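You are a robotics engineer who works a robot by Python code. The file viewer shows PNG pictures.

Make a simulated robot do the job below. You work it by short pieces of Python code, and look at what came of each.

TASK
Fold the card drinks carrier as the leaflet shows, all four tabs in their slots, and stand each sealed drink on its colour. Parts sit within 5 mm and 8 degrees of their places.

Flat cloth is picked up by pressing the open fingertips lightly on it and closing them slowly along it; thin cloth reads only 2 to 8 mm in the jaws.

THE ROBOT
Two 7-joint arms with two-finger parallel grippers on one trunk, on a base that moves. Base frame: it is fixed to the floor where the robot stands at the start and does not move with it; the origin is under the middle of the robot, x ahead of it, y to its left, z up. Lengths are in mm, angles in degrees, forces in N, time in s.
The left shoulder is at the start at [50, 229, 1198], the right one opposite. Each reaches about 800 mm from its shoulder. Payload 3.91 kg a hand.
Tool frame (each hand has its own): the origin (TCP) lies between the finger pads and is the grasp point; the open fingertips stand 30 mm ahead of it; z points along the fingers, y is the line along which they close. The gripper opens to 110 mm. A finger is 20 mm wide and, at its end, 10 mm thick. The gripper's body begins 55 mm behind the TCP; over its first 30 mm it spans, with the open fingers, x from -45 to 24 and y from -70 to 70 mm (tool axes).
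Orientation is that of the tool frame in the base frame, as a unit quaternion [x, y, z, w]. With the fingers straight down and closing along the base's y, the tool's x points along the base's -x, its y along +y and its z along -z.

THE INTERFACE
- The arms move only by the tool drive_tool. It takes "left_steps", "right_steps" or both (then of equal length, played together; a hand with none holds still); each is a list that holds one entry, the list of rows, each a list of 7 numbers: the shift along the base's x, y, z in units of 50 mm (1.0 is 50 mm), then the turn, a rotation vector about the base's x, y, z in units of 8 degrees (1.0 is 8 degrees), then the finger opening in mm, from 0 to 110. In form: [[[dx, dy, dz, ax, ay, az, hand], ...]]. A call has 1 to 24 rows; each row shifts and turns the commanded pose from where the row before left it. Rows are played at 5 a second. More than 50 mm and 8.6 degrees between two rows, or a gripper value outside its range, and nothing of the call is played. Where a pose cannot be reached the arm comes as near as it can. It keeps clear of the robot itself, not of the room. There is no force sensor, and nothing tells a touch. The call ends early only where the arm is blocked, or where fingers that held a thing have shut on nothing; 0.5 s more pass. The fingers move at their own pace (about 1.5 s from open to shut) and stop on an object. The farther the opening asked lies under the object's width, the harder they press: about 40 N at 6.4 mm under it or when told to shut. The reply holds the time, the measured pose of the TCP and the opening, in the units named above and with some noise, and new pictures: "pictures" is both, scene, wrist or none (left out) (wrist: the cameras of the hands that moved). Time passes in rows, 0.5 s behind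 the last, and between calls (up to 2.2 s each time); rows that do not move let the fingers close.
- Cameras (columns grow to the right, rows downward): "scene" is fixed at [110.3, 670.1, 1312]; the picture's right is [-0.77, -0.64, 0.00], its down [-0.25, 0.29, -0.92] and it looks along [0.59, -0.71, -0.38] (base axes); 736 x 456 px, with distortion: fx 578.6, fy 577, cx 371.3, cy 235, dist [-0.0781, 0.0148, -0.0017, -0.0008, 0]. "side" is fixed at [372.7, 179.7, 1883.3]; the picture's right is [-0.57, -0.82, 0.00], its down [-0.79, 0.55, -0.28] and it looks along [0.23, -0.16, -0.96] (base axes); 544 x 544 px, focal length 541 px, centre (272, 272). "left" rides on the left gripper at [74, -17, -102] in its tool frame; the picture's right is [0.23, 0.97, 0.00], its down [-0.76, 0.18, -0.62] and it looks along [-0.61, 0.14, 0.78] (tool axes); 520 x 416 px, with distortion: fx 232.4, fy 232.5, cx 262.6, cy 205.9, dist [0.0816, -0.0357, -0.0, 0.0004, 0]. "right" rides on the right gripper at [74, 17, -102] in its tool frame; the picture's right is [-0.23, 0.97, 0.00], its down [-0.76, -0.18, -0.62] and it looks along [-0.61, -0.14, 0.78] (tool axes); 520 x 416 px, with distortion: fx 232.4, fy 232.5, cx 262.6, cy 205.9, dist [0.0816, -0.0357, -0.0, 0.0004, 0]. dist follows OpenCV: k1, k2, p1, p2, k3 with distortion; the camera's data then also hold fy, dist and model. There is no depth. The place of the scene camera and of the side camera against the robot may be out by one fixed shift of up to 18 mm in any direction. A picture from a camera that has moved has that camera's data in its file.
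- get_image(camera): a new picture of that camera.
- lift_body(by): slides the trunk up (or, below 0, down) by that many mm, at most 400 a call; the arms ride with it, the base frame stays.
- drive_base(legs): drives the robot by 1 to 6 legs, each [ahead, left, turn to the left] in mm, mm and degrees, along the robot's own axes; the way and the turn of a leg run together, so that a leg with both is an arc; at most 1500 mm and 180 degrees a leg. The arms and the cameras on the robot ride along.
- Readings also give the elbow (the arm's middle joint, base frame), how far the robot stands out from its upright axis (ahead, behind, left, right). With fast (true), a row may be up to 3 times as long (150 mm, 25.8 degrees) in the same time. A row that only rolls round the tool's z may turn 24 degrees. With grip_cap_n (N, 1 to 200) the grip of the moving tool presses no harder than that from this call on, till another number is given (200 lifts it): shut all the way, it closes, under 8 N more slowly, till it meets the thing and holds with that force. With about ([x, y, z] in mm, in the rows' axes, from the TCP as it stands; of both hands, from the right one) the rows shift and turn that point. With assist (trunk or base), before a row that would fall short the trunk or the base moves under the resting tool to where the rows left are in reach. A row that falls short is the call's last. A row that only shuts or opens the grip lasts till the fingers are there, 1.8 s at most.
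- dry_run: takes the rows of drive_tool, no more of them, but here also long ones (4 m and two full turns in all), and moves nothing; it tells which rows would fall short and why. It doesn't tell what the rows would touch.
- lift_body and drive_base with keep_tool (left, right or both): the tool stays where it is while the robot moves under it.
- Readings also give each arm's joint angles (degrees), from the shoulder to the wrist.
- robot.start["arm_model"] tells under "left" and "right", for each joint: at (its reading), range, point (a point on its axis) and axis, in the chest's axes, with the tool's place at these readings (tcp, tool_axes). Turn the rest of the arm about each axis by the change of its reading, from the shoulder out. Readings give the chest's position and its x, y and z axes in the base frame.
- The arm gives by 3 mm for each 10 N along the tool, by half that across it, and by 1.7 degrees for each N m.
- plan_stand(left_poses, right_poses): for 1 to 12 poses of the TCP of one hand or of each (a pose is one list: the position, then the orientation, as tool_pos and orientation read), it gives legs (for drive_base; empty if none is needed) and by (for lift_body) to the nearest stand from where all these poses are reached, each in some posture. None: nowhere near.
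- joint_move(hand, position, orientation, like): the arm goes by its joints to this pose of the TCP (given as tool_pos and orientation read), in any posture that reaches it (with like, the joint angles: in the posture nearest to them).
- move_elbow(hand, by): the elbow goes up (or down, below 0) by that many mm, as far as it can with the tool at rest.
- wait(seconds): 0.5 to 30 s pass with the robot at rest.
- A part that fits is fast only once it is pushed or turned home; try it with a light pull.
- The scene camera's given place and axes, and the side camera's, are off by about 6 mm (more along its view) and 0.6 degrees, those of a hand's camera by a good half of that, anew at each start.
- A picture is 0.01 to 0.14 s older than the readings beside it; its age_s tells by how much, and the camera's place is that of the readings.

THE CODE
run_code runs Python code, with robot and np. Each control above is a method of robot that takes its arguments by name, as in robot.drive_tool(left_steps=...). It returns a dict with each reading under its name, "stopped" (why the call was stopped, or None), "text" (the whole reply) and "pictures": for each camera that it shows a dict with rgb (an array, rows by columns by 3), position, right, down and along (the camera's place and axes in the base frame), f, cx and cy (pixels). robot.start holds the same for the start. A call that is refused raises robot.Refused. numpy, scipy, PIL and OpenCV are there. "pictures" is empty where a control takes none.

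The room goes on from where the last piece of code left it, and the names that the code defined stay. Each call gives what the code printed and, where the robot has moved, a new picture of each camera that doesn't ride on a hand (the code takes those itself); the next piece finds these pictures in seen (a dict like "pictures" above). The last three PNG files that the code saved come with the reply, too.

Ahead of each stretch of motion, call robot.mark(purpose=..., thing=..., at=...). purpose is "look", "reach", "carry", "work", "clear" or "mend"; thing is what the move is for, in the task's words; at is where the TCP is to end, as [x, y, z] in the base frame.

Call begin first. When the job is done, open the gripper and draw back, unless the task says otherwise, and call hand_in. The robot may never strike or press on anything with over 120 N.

Request:
begin()

```text
The code runs in /workdir/runs/start0.
clock: 0.0
left_tool_pos: [502.5, 179.7, 1072.1]
left_orientation: [-0.001, 1.0, 0.0, 0.0]
left_grip_width: 110.1
left_joint angles: [111.5, 36.2, -109.4, 90.0, -72.7, 84.0, -130.1]
left_elbow: [295.6, 398.8, 1286.0]
right_tool_pos: [317.7, -152.6, 1108.7]
right_orientation: [0.0, 1.0, 0.0, 0.0]
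right_grip_width: 110.1
right_joint angles: [87.3, 44.5, -64.7, 129.7, -76.1, 109.1, -92.9]
right_elbow: [283.7, -434.3, 1194.2]
trunk travel left (down, up): [-418.0, 85.0]
robot x, y, heading: [-3.7, -1.6, -0.2]
stands out: [551.0, 295.0, 468.0, 502.0]
chest position: [0.4, -0.9, 1197.0]
chest axes: [[1.0, 0.0, 0.0], [0.0, 1.0, 0.0], [0.0, 0.0, 1.0]]
at 0 s; pictures: scene, side
```

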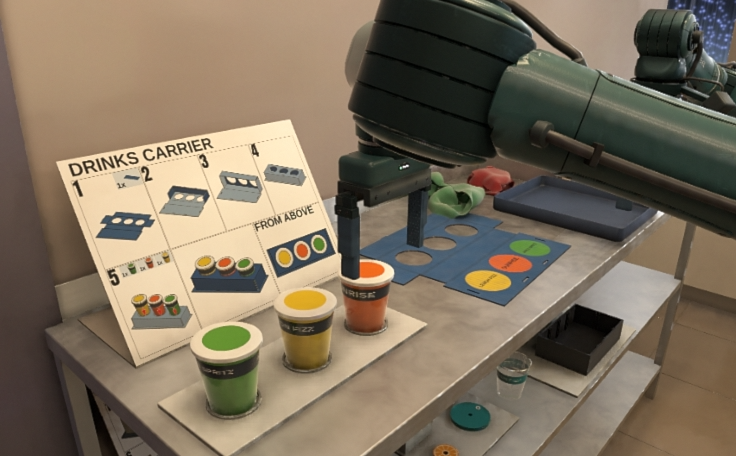

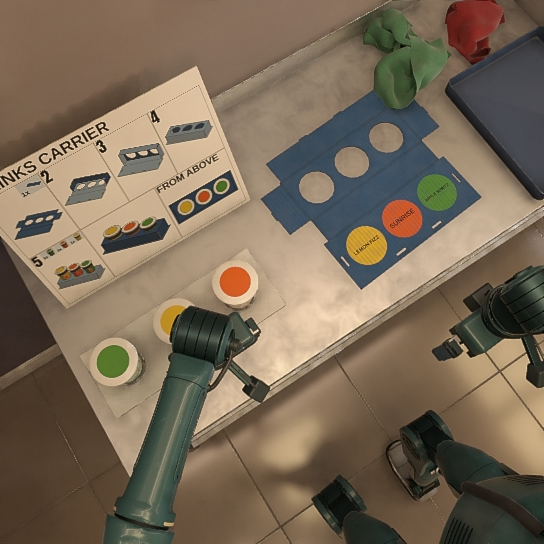

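```python
from PIL import Image
import cv2, json
print(robot.start.keys())
print(robot.start['text'])
print(robot.start['arm_model'])
P={}
for c in ['scene','side','left','right']:
    r=robot.get_image(camera=c)
    P[c]=r['pictures'][c]
    print(c,{k:v for k,v in P[c].items() if k!='rgb'})
    Image.fromarray(P[c]['rgb']).save(f'{c}0.png')
def crop(p,box,s,name):
    im=Image.fromarray(p['rgb'] if isinstance(p,dict) else p).crop(box)
    im=im.resize((int(im.width*s),int(im.height*s)),Image.BICUBIC); im.save(name)
crop(P['scene'],(40,110,360,380),4,'a.png')
crop(P['side'],(0,50,270,320),4,'b.png')
crop(P['side'],(250,70,500,310),5,'c.png')
```

```text
dict_keys(['stopped', 'text', 'clock', 'left_tool_pos', 'left_orientation', 'left_grip_width', 'left_joint angles', 'left_elbow', 'right_tool_pos', 'right_orientation', 'right_grip_width', 'right_joint angles', 'right_elbow', 'trunk travel left (down, up)', 'robot x, y, heading', 'stands out', 'chest position', 'chest axes', 'pictures', 'arm_model'])
clock: 0.0
left_tool_pos: [502.5, 179.7, 1072.1]
left_orientation: [-0.001, 1.0, 0.0, 0.0]
left_grip_width: 110.1
left_joint angles: [111.5, 36.2, -109.4, 90.0, -72.7, 84.0, -130.1]
left_elbow: [295.6, 398.8, 1286.0]
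right_tool_pos: [317.7, -152.6, 1108.7]
right_orientation: [0.0, 1.0, 0.0, 0.0]
right_grip_width: 110.1
right_joint angles: [87.3, 44.5, -64.7, 129.7, -76.1, 109.1, -92.9]
right_elbow: [283.7, -434.3, 1194.2]
trunk travel left (down, up): [-418.0, 85.0]
robot x, y, heading: [-3.7, -1.6, -0.2]
stands out: [551.0, 295.0, 468.0, 502.0]
chest position: [0.4, -0.9, 1197.0]
chest axes: [[1.0, 0.0, 0.0], [0.0, 1.0, 0.0], [0.0, 0.0, 1.0]]
{'left': {'at': [111.54, 36.21, -109.45, 89.97, -72.66, 83.98, -130.12], 'range': [[-66.0, 170.0], [-23.0, 147.0], [-147.0, 147.0], [2.0, 144.0], [-164.0, 164.0], [-115.0, 115.0], [-172.0, 172.0]], 'point': [[50.0, 164.6, 0.0], [50.0, 229.0, 0.0], [119.8, 283.9, 27.6], [295.5, 396.9, 89.7], [372.0, 335.7, 85.6], [502.7, 180.6, 64.2], [502.7, 180.6, 9.2]], 'axis': [[0.0, -1.0, 0.0], [-0.3672, 0.0, 0.9301], [-0.7505, -0.5908, -0.2963], [0.1633, 0.2686, -0.9493], [-0.6408, 0.7605, 0.105], [0.7647, 0.6444, 0.0], [0.0, 0.0, 1.0]], 'slides': [False, False, False, False, False, False, False], 'tcp': [502.7, 180.6, -125.8], 'tool_axes': [[-1.0, -0.0001, 0.0], [-0.0001, 1.0, 0.0], [0.0, 0.0, -1.0]]}, 'right': {'at': [87.29, 44.53, -64.74, 129.7, -76.09, 109.06, -92.91], 'range': [[-66.0, 170.0], [-23.0, 147.0], [-147.0, 147.0], [2.0, 144.0], [-164.0, 164.0], [-115.0, 115.0], [-172.0, 172.0]], 'point': [[50.0, -164.6, 0.0], [50.0, -229.0, 0.0], [116.2, -294.2, -3.1], [283.8, -433.5, -2.5], [307.7, -345.4, 33.4], [317.6, -152.9, 99.9], [317.6, -152.9, 44.9]], 'axis': [[0.0, -1.0, 0.0], [-0.0473, 0.0, -0.9989], [0.712, -0.7013, -0.0337], [-0.2562, -0.3042, 0.9175], [0.0482, 0.944, 0.3264], [-0.9987, 0.0509, 0.0], [0.0, -0.0002, -1.0]], 'slides': [False, False, False, False, False, False, False], 'tcp': [317.6, -152.9, -90.1], 'tool_axes': [[-1.0, 0.0001, 0.0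], [0.0001, 1.0, -0.0002], [0.0, -0.0002, -1.0]]}}
scene {'position': array([ 110.3,  670.1, 1312. ]), 'right': array([-0.7657, -0.6432,  0.    ]), 'down': array([-0.2463,  0.2932, -0.9238]), 'along': array([ 0.5942, -0.7073, -0.3829]), 'f': 578.6, 'cx': 371.3, 'cy': 235.0, 'fy': 577.0, 'dist': array([-0.0781,  0.0148, -0.0017, -0.0008,  0.    ]), 'model': 'radial', 'age_s': 0.066}
side {'position': array([ 372.7,  179.7, 1883.3]), 'right': array([-0.5707, -0.8212,  0.    ]), 'down': array([-0.7891,  0.5484, -0.2769]), 'along': array([ 0.2274, -0.158 , -0.9609]), 'f': 541.4, 'cx': 272.0, 'cy': 272.0, 'age_s': 0.097}
left {'position': array([ 429.6,  161.1, 1175.2]), 'right': array([-0.2276,  0.9737, -0.0011]), 'down': array([0.7619, 0.1789, 0.6225]), 'along': array([ 0.6064,  0.1408, -0.7826]), 'f': 232.4, 'cx': 262.6, 'cy': 205.9, 'fy': 232.5, 'dist': array([ 0.0816, -0.0357, -0.    ,  0.0004,  0.    ]), 'model': 'radial', 'age_s': 0.027}
right {'position': array([ 245. , -135.6, 1211.1]), 'right': array([0.2284, 0.9736, 0.001 ]), 'down': array([ 0.7605, -0.179 ,  0.6241]), 'along': array([ 0.6079, -0.1417, -0.7814]), 'f': 232.4, 'cx': 262.6, 'cy': 205.9, 'fy': 232.5, 'dist': array([ 0.0816, -0.0357, -0.    ,  0.0004,  0.    ]), 'model': 'radial', 'age_s': 0.037}
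at 0 s; pictures: a.png, b.png, c.png
```

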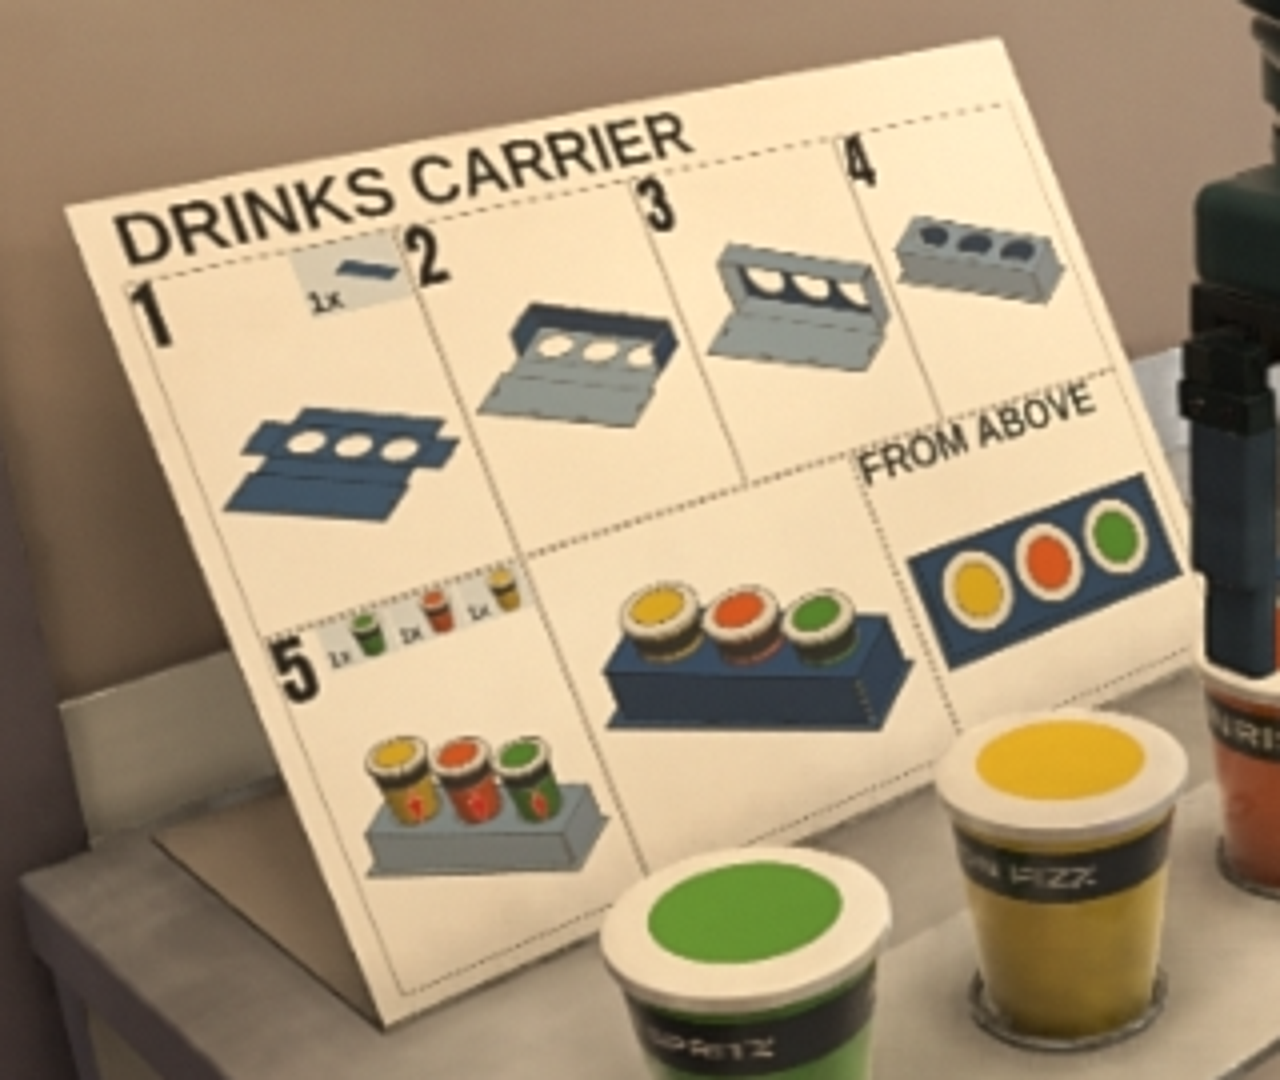

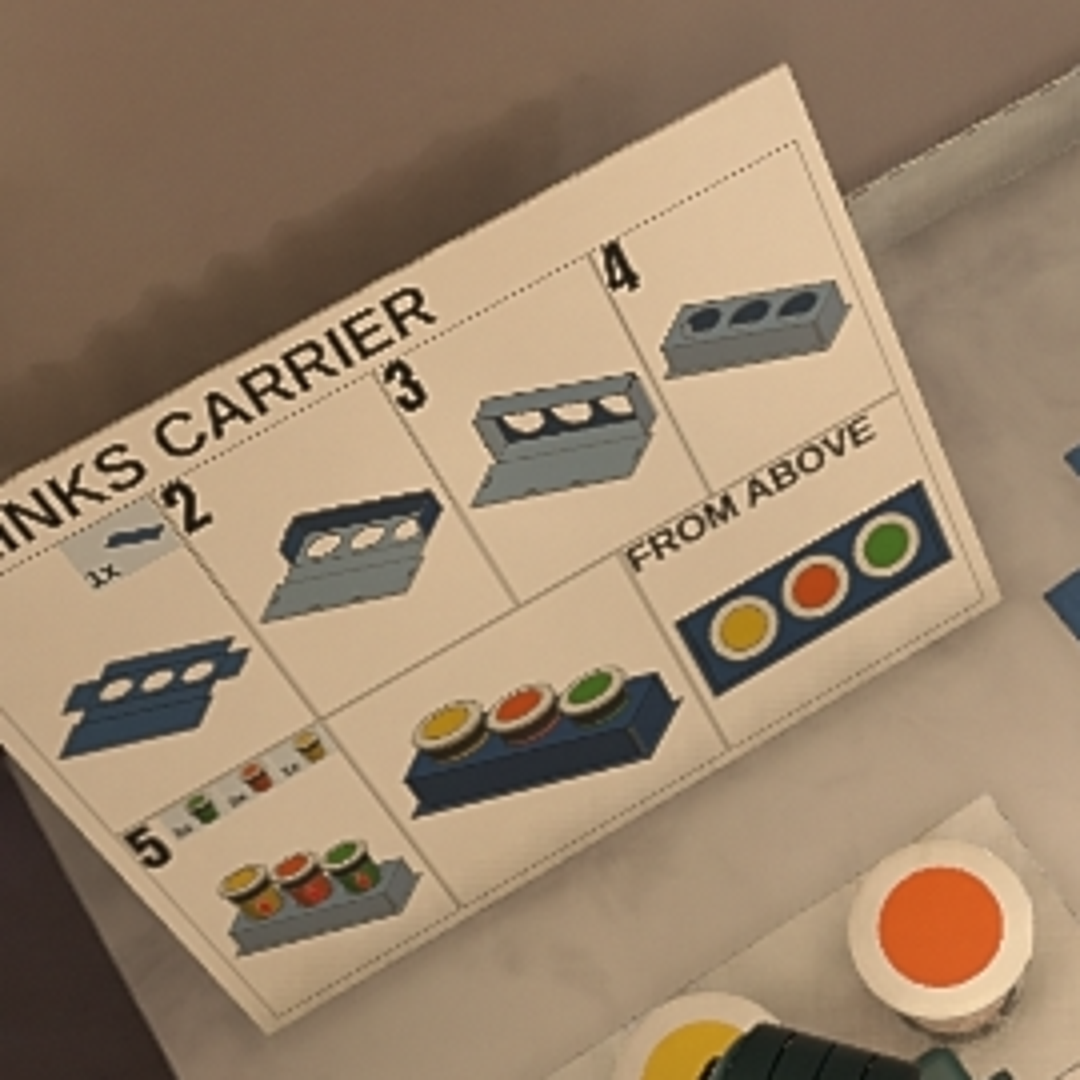

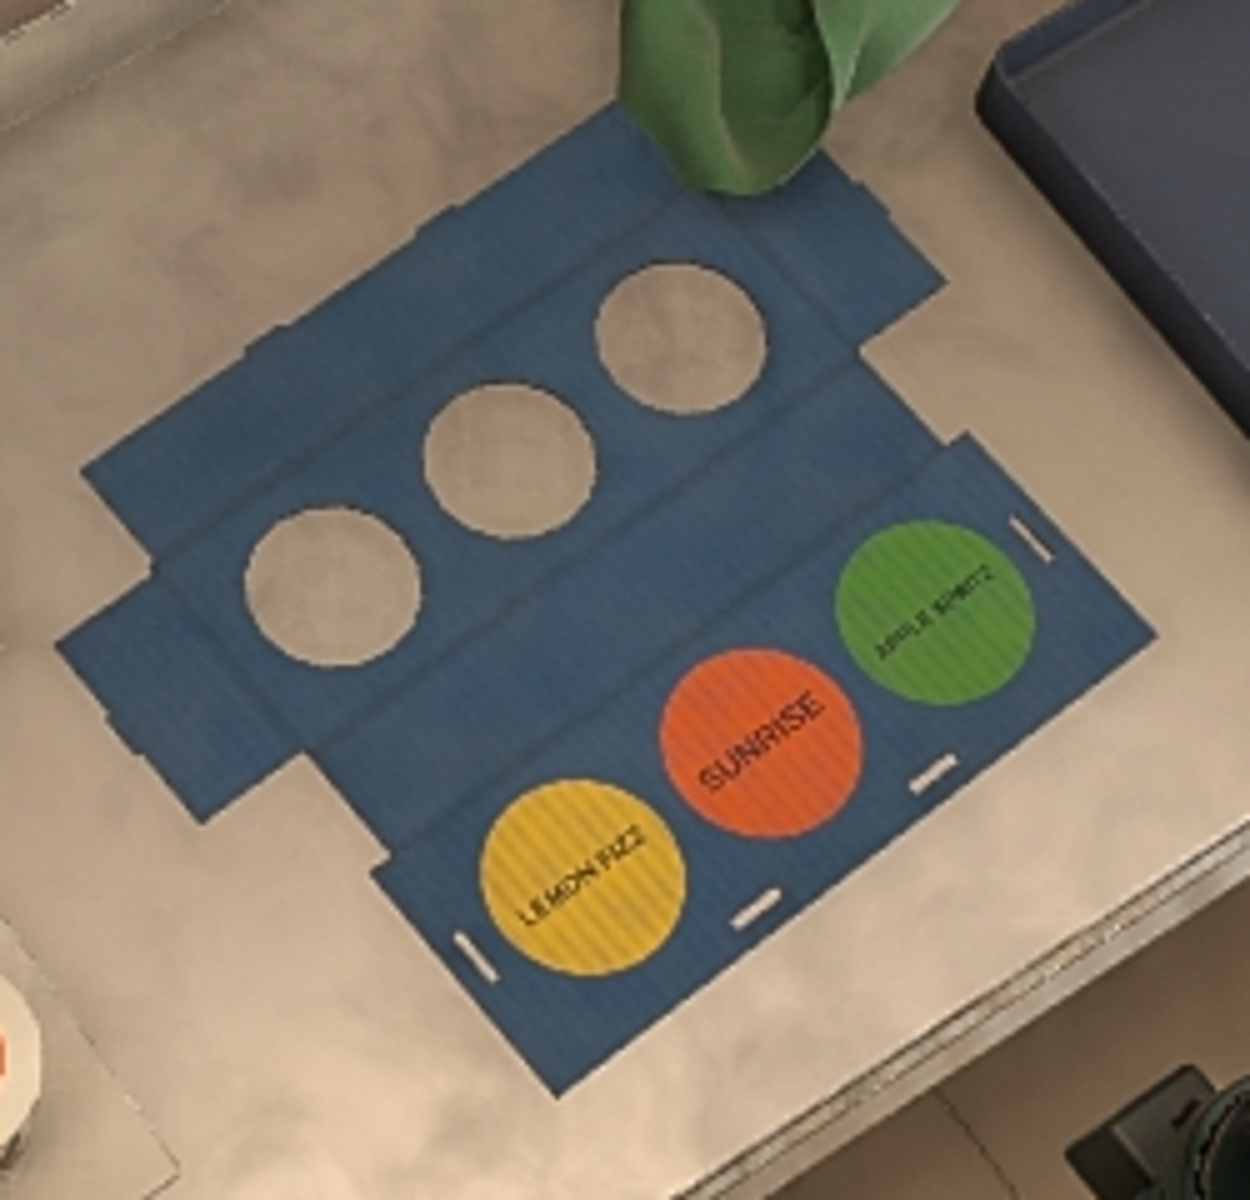

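```python
crop(P['scene'],(340,150,600,320),5,'a.png')
crop(P['left'],(0,0,520,416),2.5,'b.png')
crop(P['right'],(0,0,520,416),2.5,'c.png')
```

```text
at 0 s; pictures: a.png, b.png, c.png
```

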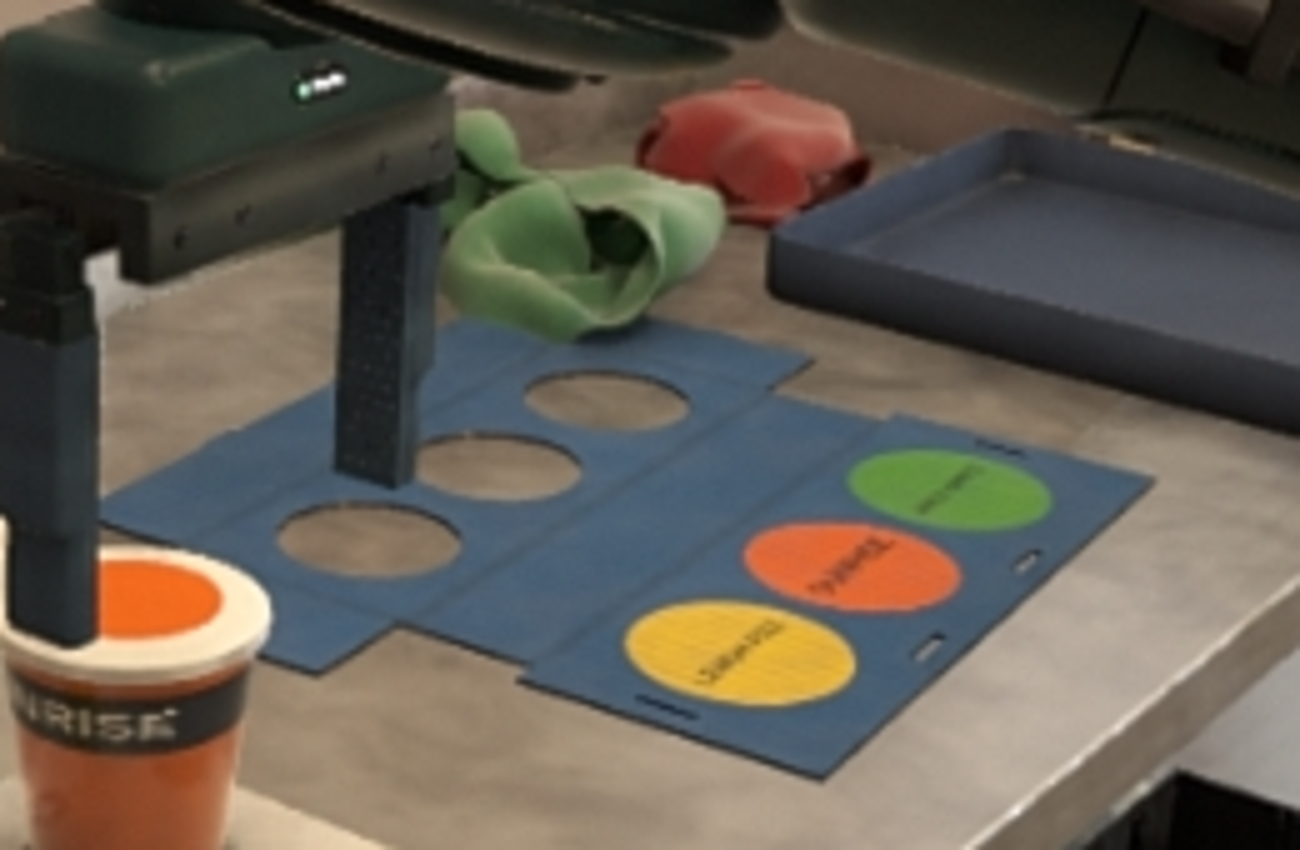

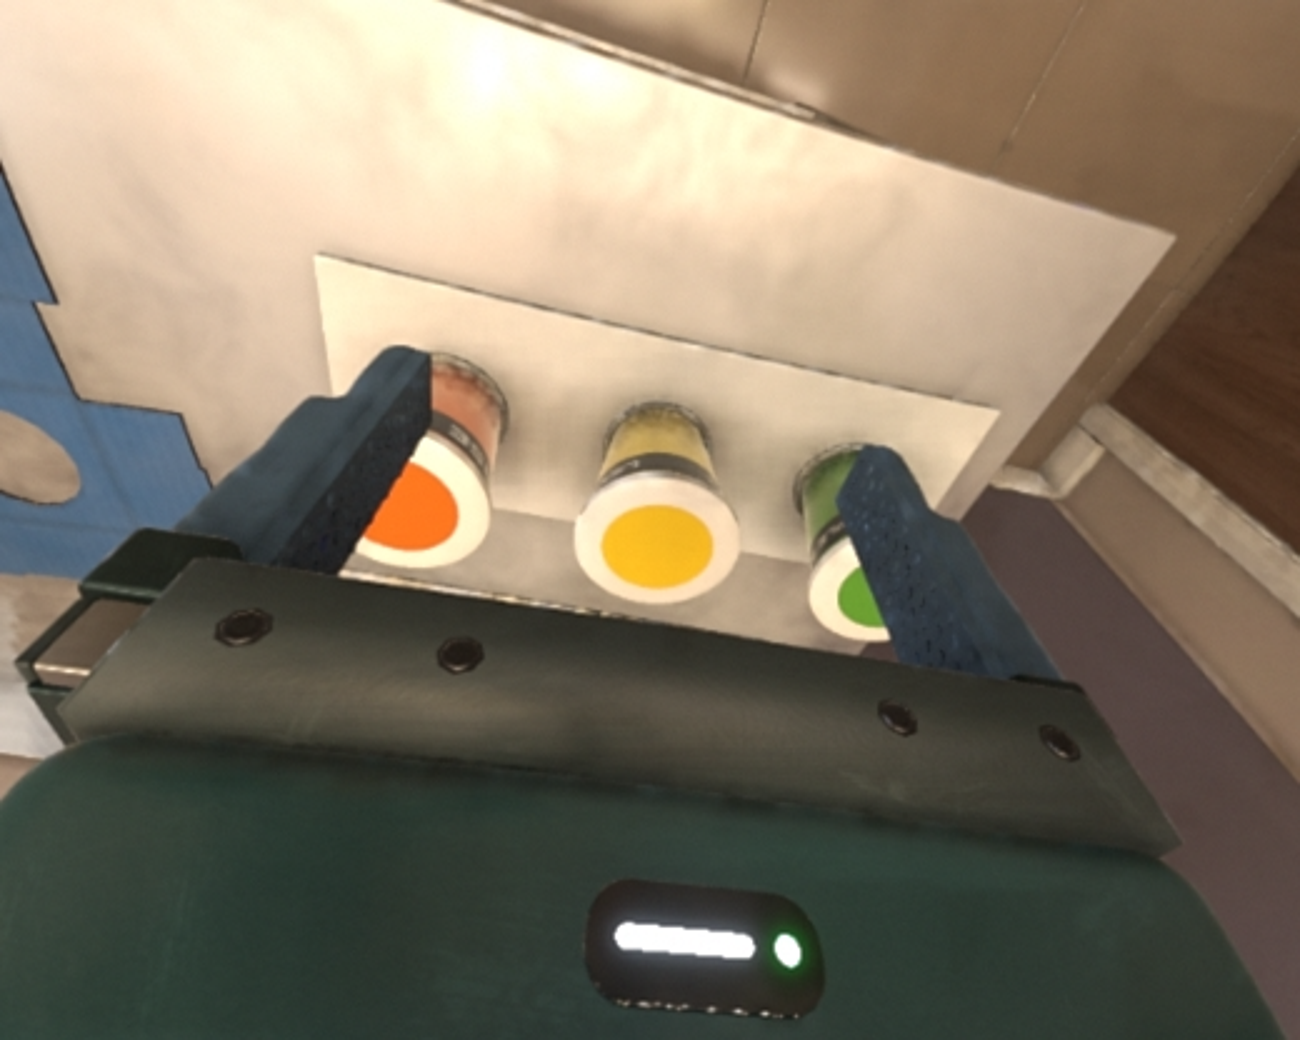

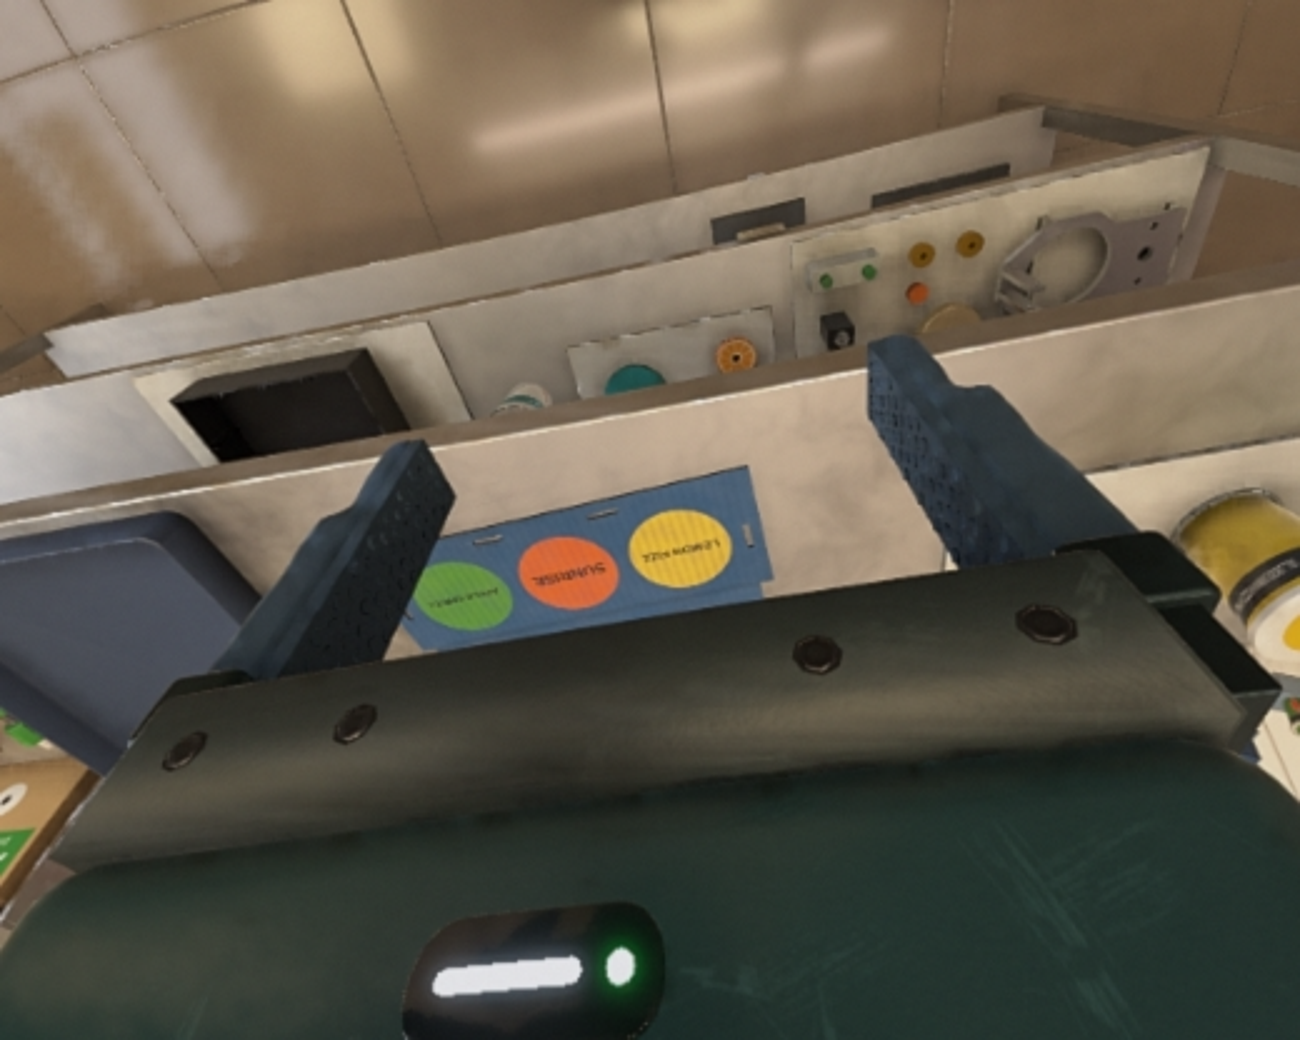

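```python
from scipy.spatial.transform import Rotation as Rot
from scipy.optimize import least_squares
np.set_printoptions(precision=1,suppress=True,linewidth=160)
def KD(p):
    K=np.array([[p['f'],0,p['cx']],[0,p.get('fy',p['f']),p['cy']],[0,0,1.]])
    return K,np.array(p.get('dist',np.zeros(5)),float)
def Rc(p): return np.array([p['right'],p['down'],p['along']],float)
def ray(p,uv):
    K,D=KD(p)
    n=cv2.undistortPoints(np.array([[uv]],float),K,D)[0,0]
    d=Rc(p).T@np.array([n[0],n[1],1.]); return np.array(p['position'],float),d/np.linalg.norm(d)
def proj(p,X):
    X=np.atleast_2d(np.array(X,float)); K,D=KD(p)
    c=(X-p['position'])@Rc(p).T
    return cv2.projectPoints(c,np.zeros(3),np.zeros(3),K,D)[0][:,0]
def onz(p,uv,z):
    o,d=ray(p,uv); return o+d*(z-o[2])/d[2]
def tri(obs):
    A=np.zeros((3,3));b=np.zeros(3);rs=[ray(p,uv) for p,uv in obs]
    for o,d in rs:
        M=np.eye(3)-np.outer(d,d);A+=M;b+=M@o
    X=np.linalg.solve(A,b)
    return X,np.array([np.linalg.norm(np.cross(X-o,d)) for o,d in rs])
sd=lambda u,v:(250+u/5,70+v/5)
sc=lambda u,v:(340+u/5,150+v/5)
h=lambda u,v:(u/2.5,v/2.5)
pts={
'floorNL':[('side',sd(558,1099)),('scene',sc(823,777)),('right',h(749,466))],
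'floorNR':[('side',sd(1157,634)),('scene',sc(1154,479))],
'floorFL':[('side',sd(372,873)),('scene',sc(517,680)),('right',h(773,580)),('left',h(57,302))],
'floorFR':[('side',sd(967,432)),('scene',sc(895,414))],
'deckNL':[('side',sd(304,751)),('scene',sc(398,623)),('left',h(77,399))],
'deckNR':[('side',sd(859,349)),('scene',sc(772,392))],
'flapLN':[('side',sd(203,824)),('scene',sc(318,672)),('left',h(183,413))],
'flapRN':[('side',sd(946,282)),('scene',sc(814,357))],
'yel':[('side',sd(583,877)),('scene',sc(740,652)),('right',h(680,548))],
'ora':[('side',sd(762,742)),('scene',sc(852,566)),('right',h(569,573))],
'gre':[('side',sd(935,612)),('scene',sc(949,489))],
'cupO':[('side',(235.3,281.7)),('scene',(367,270)),('left',h(411,504))],
'cupG':[('side',(113,360)),('scene',(226.3,338))],
'cupY':[('scene',(305,299.8)),('left',h(657,546))],
'matNR':[('side',(285.6,303.5)),('scene',(427,323)),('left',h(316,254))],
}
for k,o in pts.items():
    print(k,*tri([(P[c],uv) for c,uv in o]))
```

```text
floorNL [ 490.2 -120.6  838.9] [ 3.8  9.2 11.9]
floorNR [ 504.3 -454.2  825. ] [1.9 1.9]
floorFL [ 608.4 -116.9  846.2] [ 6.6 15.  10.9 10. ]
floorFR [ 623.3 -449.   825.4] [2.2 2.2]
deckNL [ 665.6 -125.7  843. ] [ 5.4 10.9 14.4]
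deckNR [ 680.1 -436.8  825.2] [3.6 3.6]
flapLN [663.8 -73.  841.7] [ 5.1  9.1 12.2]
flapRN [ 684.9 -488.4  825.7] [2.3 2.3]
yel [ 558.3 -186.5  839.2] [ 4.5  9.6 12.7]
ora [ 563.4 -284.6  838.4] [ 5.3 10.5 14.6]
gre [ 565.1 -382.1  827.8] [2.2 2.2]
cupO [618.1  86.1 942.6] [3.5 9.8 9.9]
cupG [619.6 338.  939.3] [4.6 4.6]
cupY [623.7 205.9 939.2] [7.7 7.7]
matNR [550.9  15.8 842.4] [ 7.5  6.2 10. ]
at 0 s; pictures: none, as the robot has not moved
```

```python
def grab(c,n=6):
    ps=[robot.get_image(camera=c) for _ in range(n)]
    p=dict(ps[-1]['pictures'][c])
    p['rgbf']=np.mean([q['pictures'][c]['rgb'].astype(np.float32) for q in ps],0)
    p['rgb']=np.clip(p['rgbf']+.5,0,255).astype(np.uint8)
    for k in ['position','right','down','along']:
        p[k]=np.mean([q['pictures'][c][k] for q in ps],0)
    p['cam']=c
    p['raw']=[{k:v for k,v in q.items() if k!='pictures'} for q in ps]
    p['poss']=np.array([q['pictures'][c]['position'] for q in ps])
    return p
A0={c:grab(c,8) for c in ['scene','side','left','right']}
print(A0['left']['raw'][0]); print(A0['left']['poss'])
crop(A0['side'],(340,0,480,150),8,'a.png')
crop(A0['scene'],(400,155,530,245),9,'b.png')
crop(A0['side'],(400,250,544,400),7,'c.png')
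```

```text
{'stopped': None, 'text': 'taken', 'taken': ''}
[[ 429.6  161.1 1175.2]
 [ 429.6  161.1 1175.2]
 [ 429.6  161.1 1175.2]
 [ 429.6  161.1 1175.2]
 [ 429.6  161.1 1175.2]
 [ 429.6  161.1 1175.2]
 [ 429.6  161.1 1175.2]
 [ 429.6  161.1 1175.2]]
at 0 s; pictures: a.png, b.png, c.png
```

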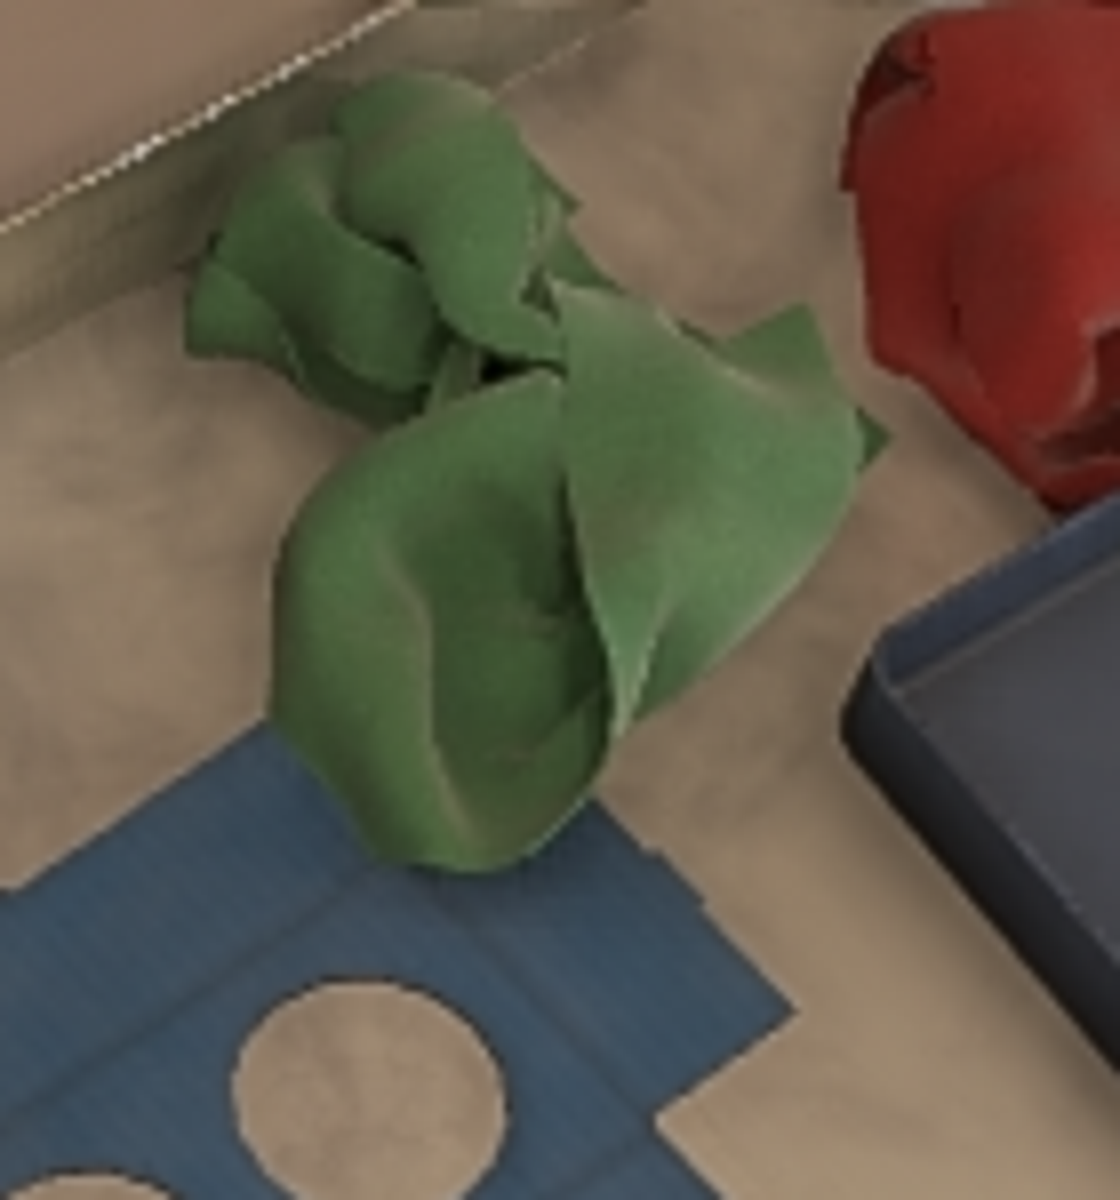

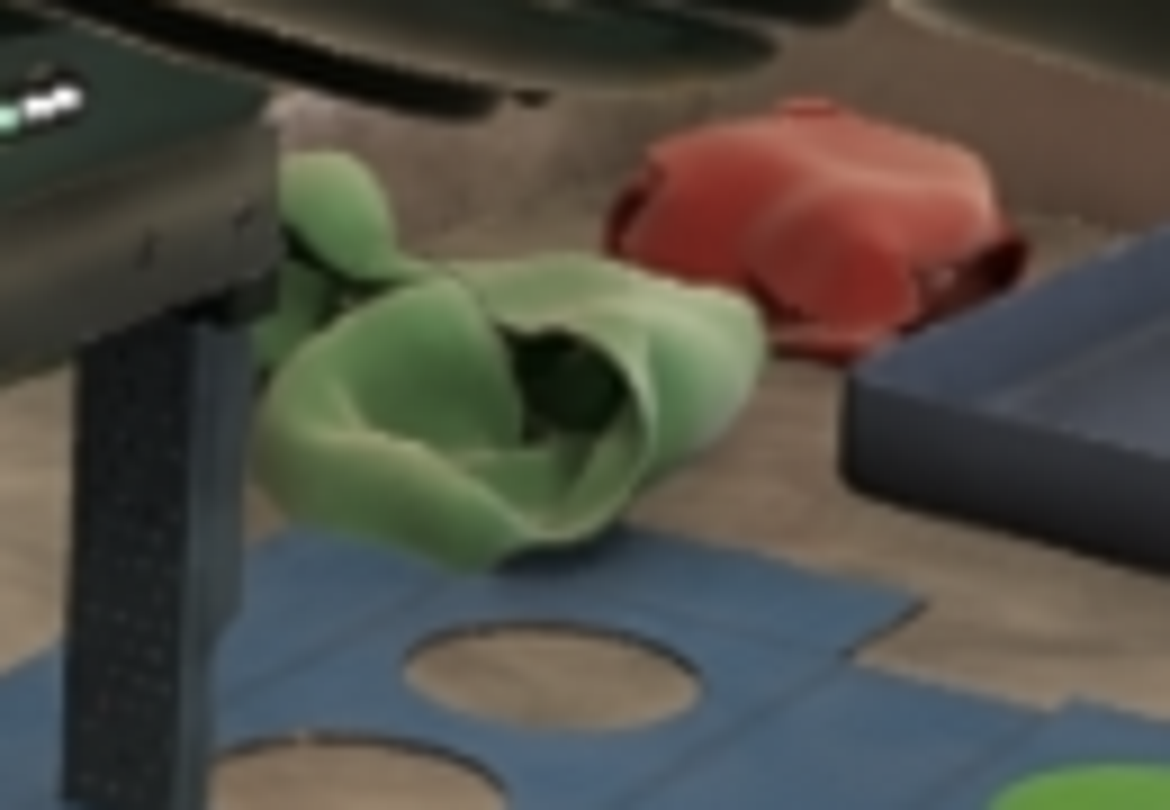

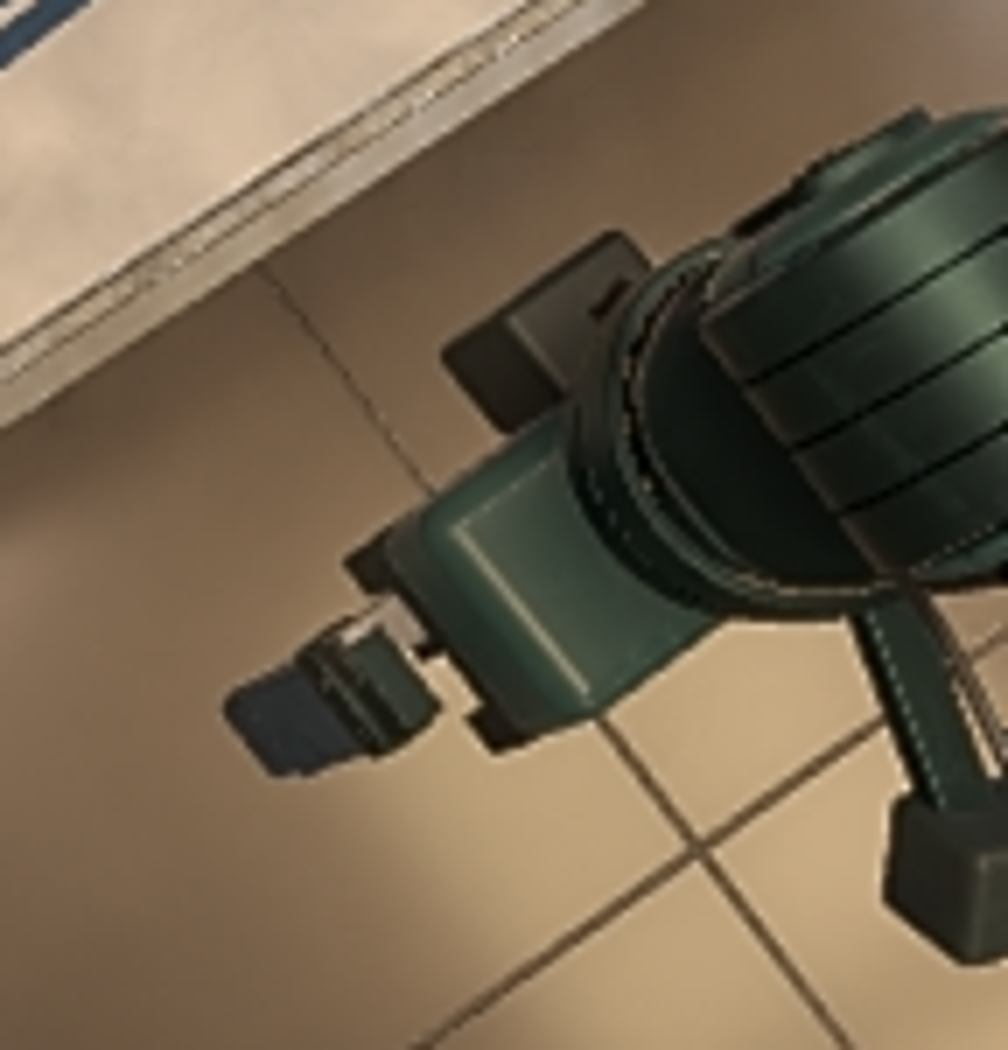

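```python
def rect(p,z,x0,x1,y0,y1,s=3,name=None,grid=None):
    # picture up=+x, right=-y
    xs=np.arange(x1,x0,-1/s); ys=np.arange(y1,y0,-1/s)
    X,Y=np.meshgrid(xs,ys,indexing='ij')
    uv=projf(p,np.stack([X.ravel(),Y.ravel(),np.full(X.size,z)],1)).reshape(len(xs),len(ys),2).astype(np.float32)
    im=cv2.remap(p['rgb'],uv[...,0],uv[...,1],cv2.INTER_CUBIC)
    if grid:
        im=im.copy()
        for x in range(int(np.ceil(x0/grid)*grid),int(x1),grid):
            v=int(round((x1-x)*s)); cv2.line(im,(0,v),(12,v),(255,255,255),1); cv2.putText(im,str(x),(14,v+4),0,.4,(255,255,0),1)
            for y in range(int(np.ceil(y0/grid)*grid),int(y1),grid):
                cv2.circle(im,(int(round((y1-y)*s)),v),1,(255,255,255),-1)
        for y in range(int(np.ceil(y0/grid)*grid),int(y1),grid):
            u=int(round((y1-y)*s)); cv2.line(im,(u,0),(u,12),(255,255,255),1); cv2.putText(im,str(y),(u-16,24),0,.4,(255,255,0),1)
    if name: Image.fromarray(im).save(name)
    return im
def projf(p,X):
    X=np.atleast_2d(np.array(X,float)); K,D=KD(p)
    c=(X-p['position'])@Rc(p).T
    zz=np.maximum(c[:,2],1e-3)
    x=c[:,0]/zz;y=c[:,1]/zz;r2=np.minimum(x*x+y*y,2.6)
    k=1+D[0]*r2+D[1]*r2*r2
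    xd=x*k+2*D[2]*x*y+D[3]*(r2+2*x*x); yd=y*k+D[2]*(r2+2*y*y)+2*D[3]*x*y
    return np.stack([K[0,0]*xd+K[0,2],K[1,1]*yd+K[1,2]],1)
rect(A0['side'],827,470,870,-520,-50,3,'a.png',20)
rect(A0['scene'],827,470,870,-520,-50,3,'b.png',20)
rect(A0['side'],827,0,1100,-800,600,1,'c.png',100);
```

```text
at 0 s; pictures: a.png, b.png, c.png
```

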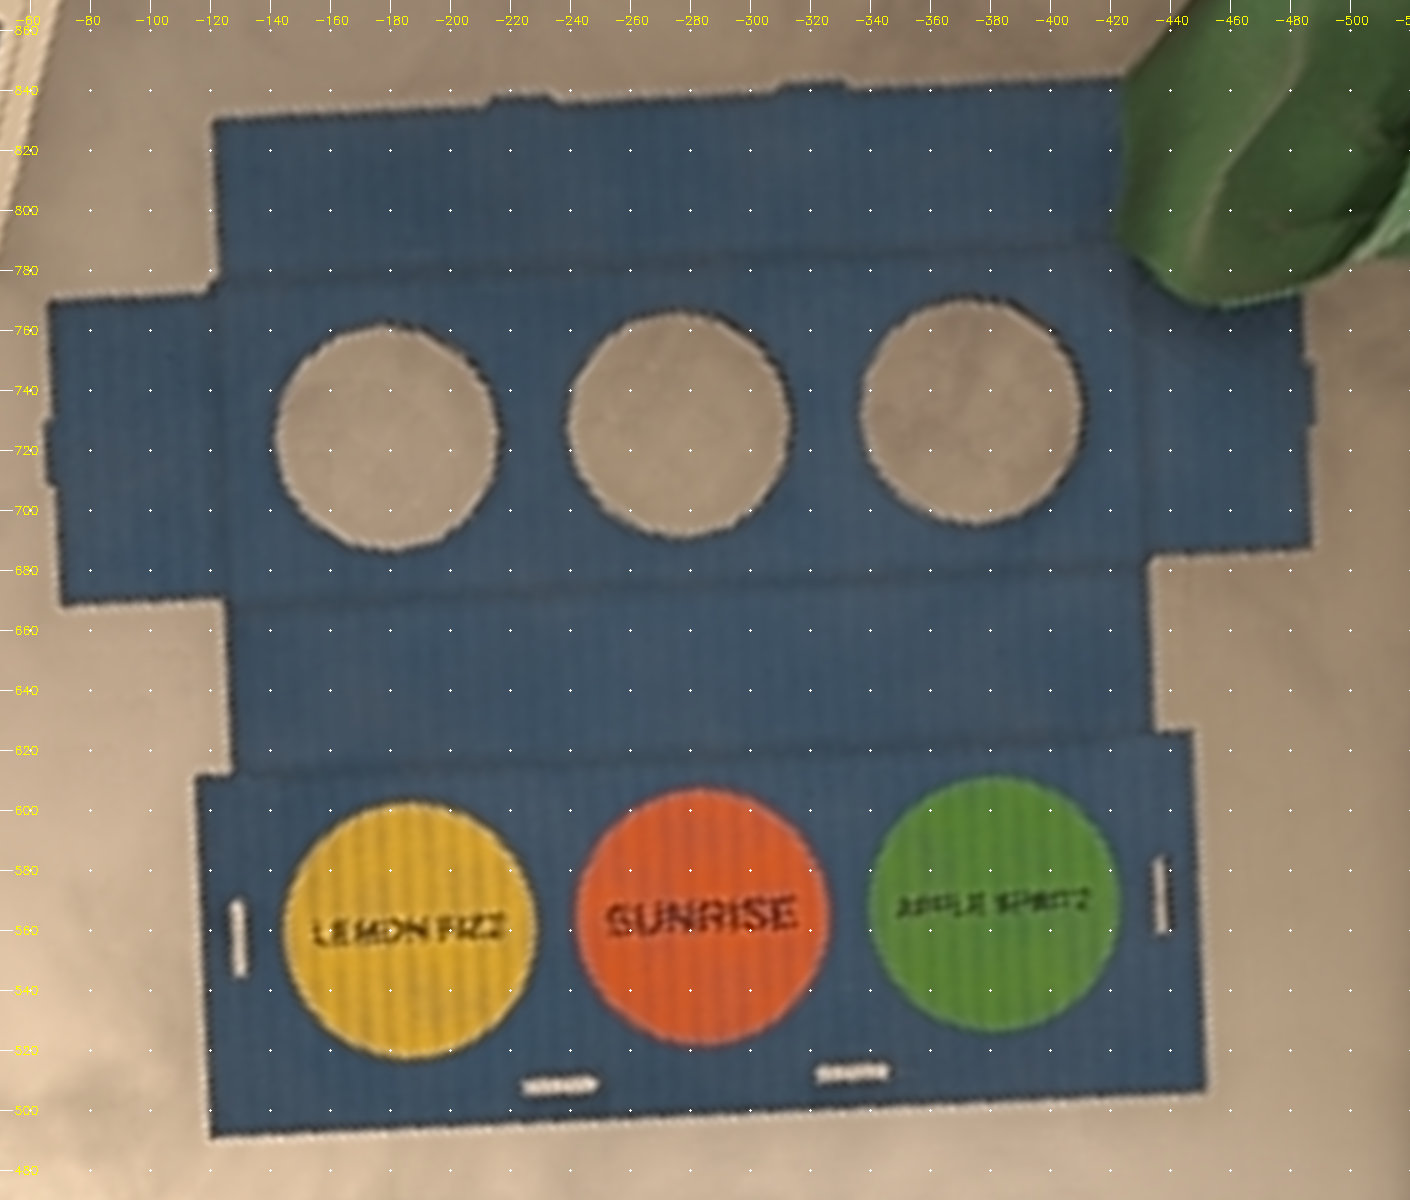

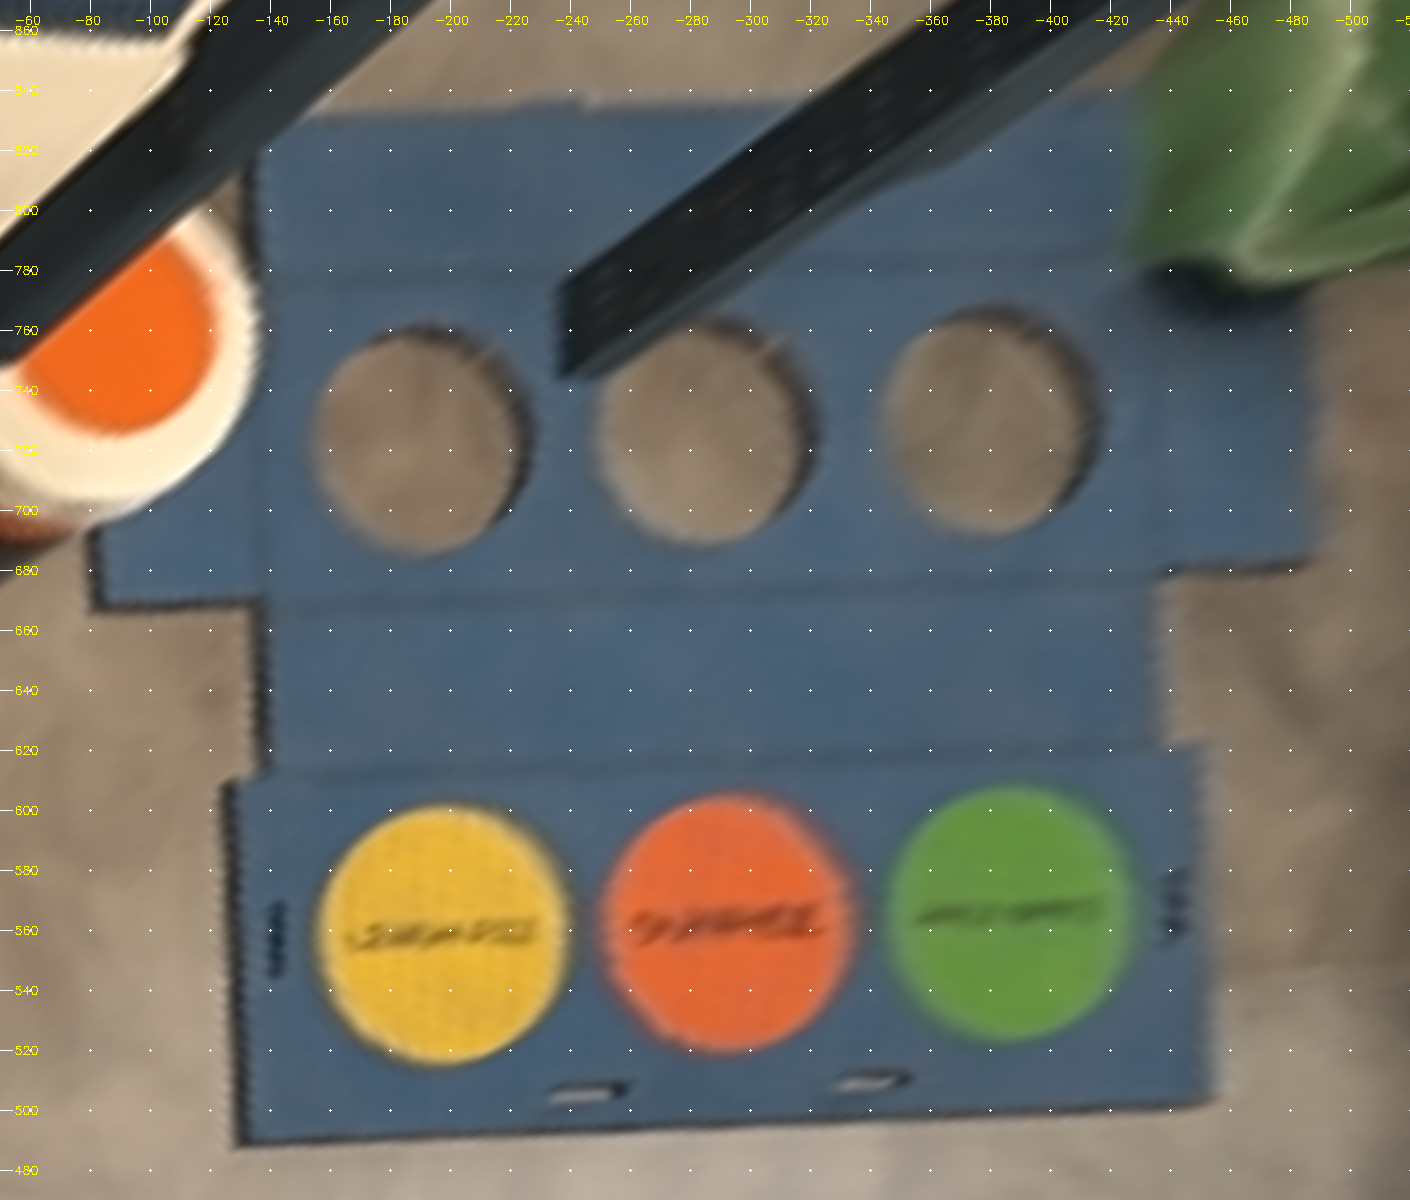

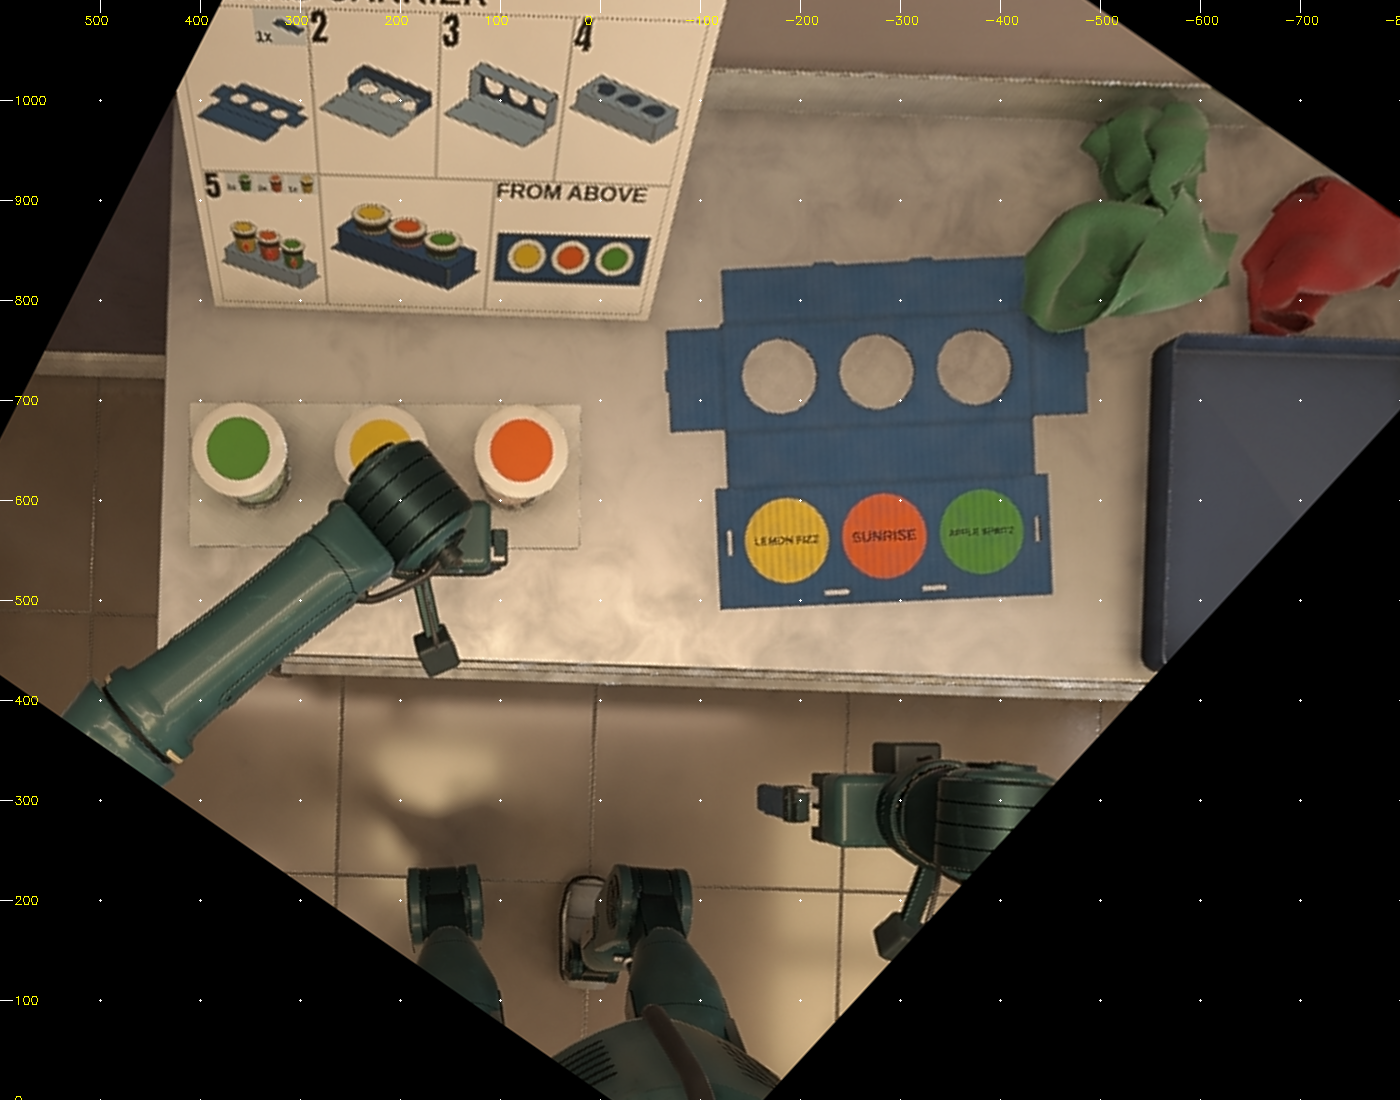

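```python
def warp(p,quad,W,H,name):
    M=cv2.getPerspectiveTransform(np.float32(quad),np.float32([[0,0],[W,0],[W,H],[0,H]]))
    Image.fromarray(cv2.warpPerspective(p['rgb'],M,(W,H),flags=cv2.INTER_LANCZOS4)).save(name)
warp(A0['scene'],[(56,161),(290,119),(349,274),(136,367)],1500,1050,'a.png')
warp(A0['side'],[(-38,190),(196,66),(250,199),(68,308)],1500,1050,'b.png')
crop(A0['scene'],(325,140,445,290),8,'c.png')
```

```text
at 0 s; pictures: a.png, b.png, c.png
```

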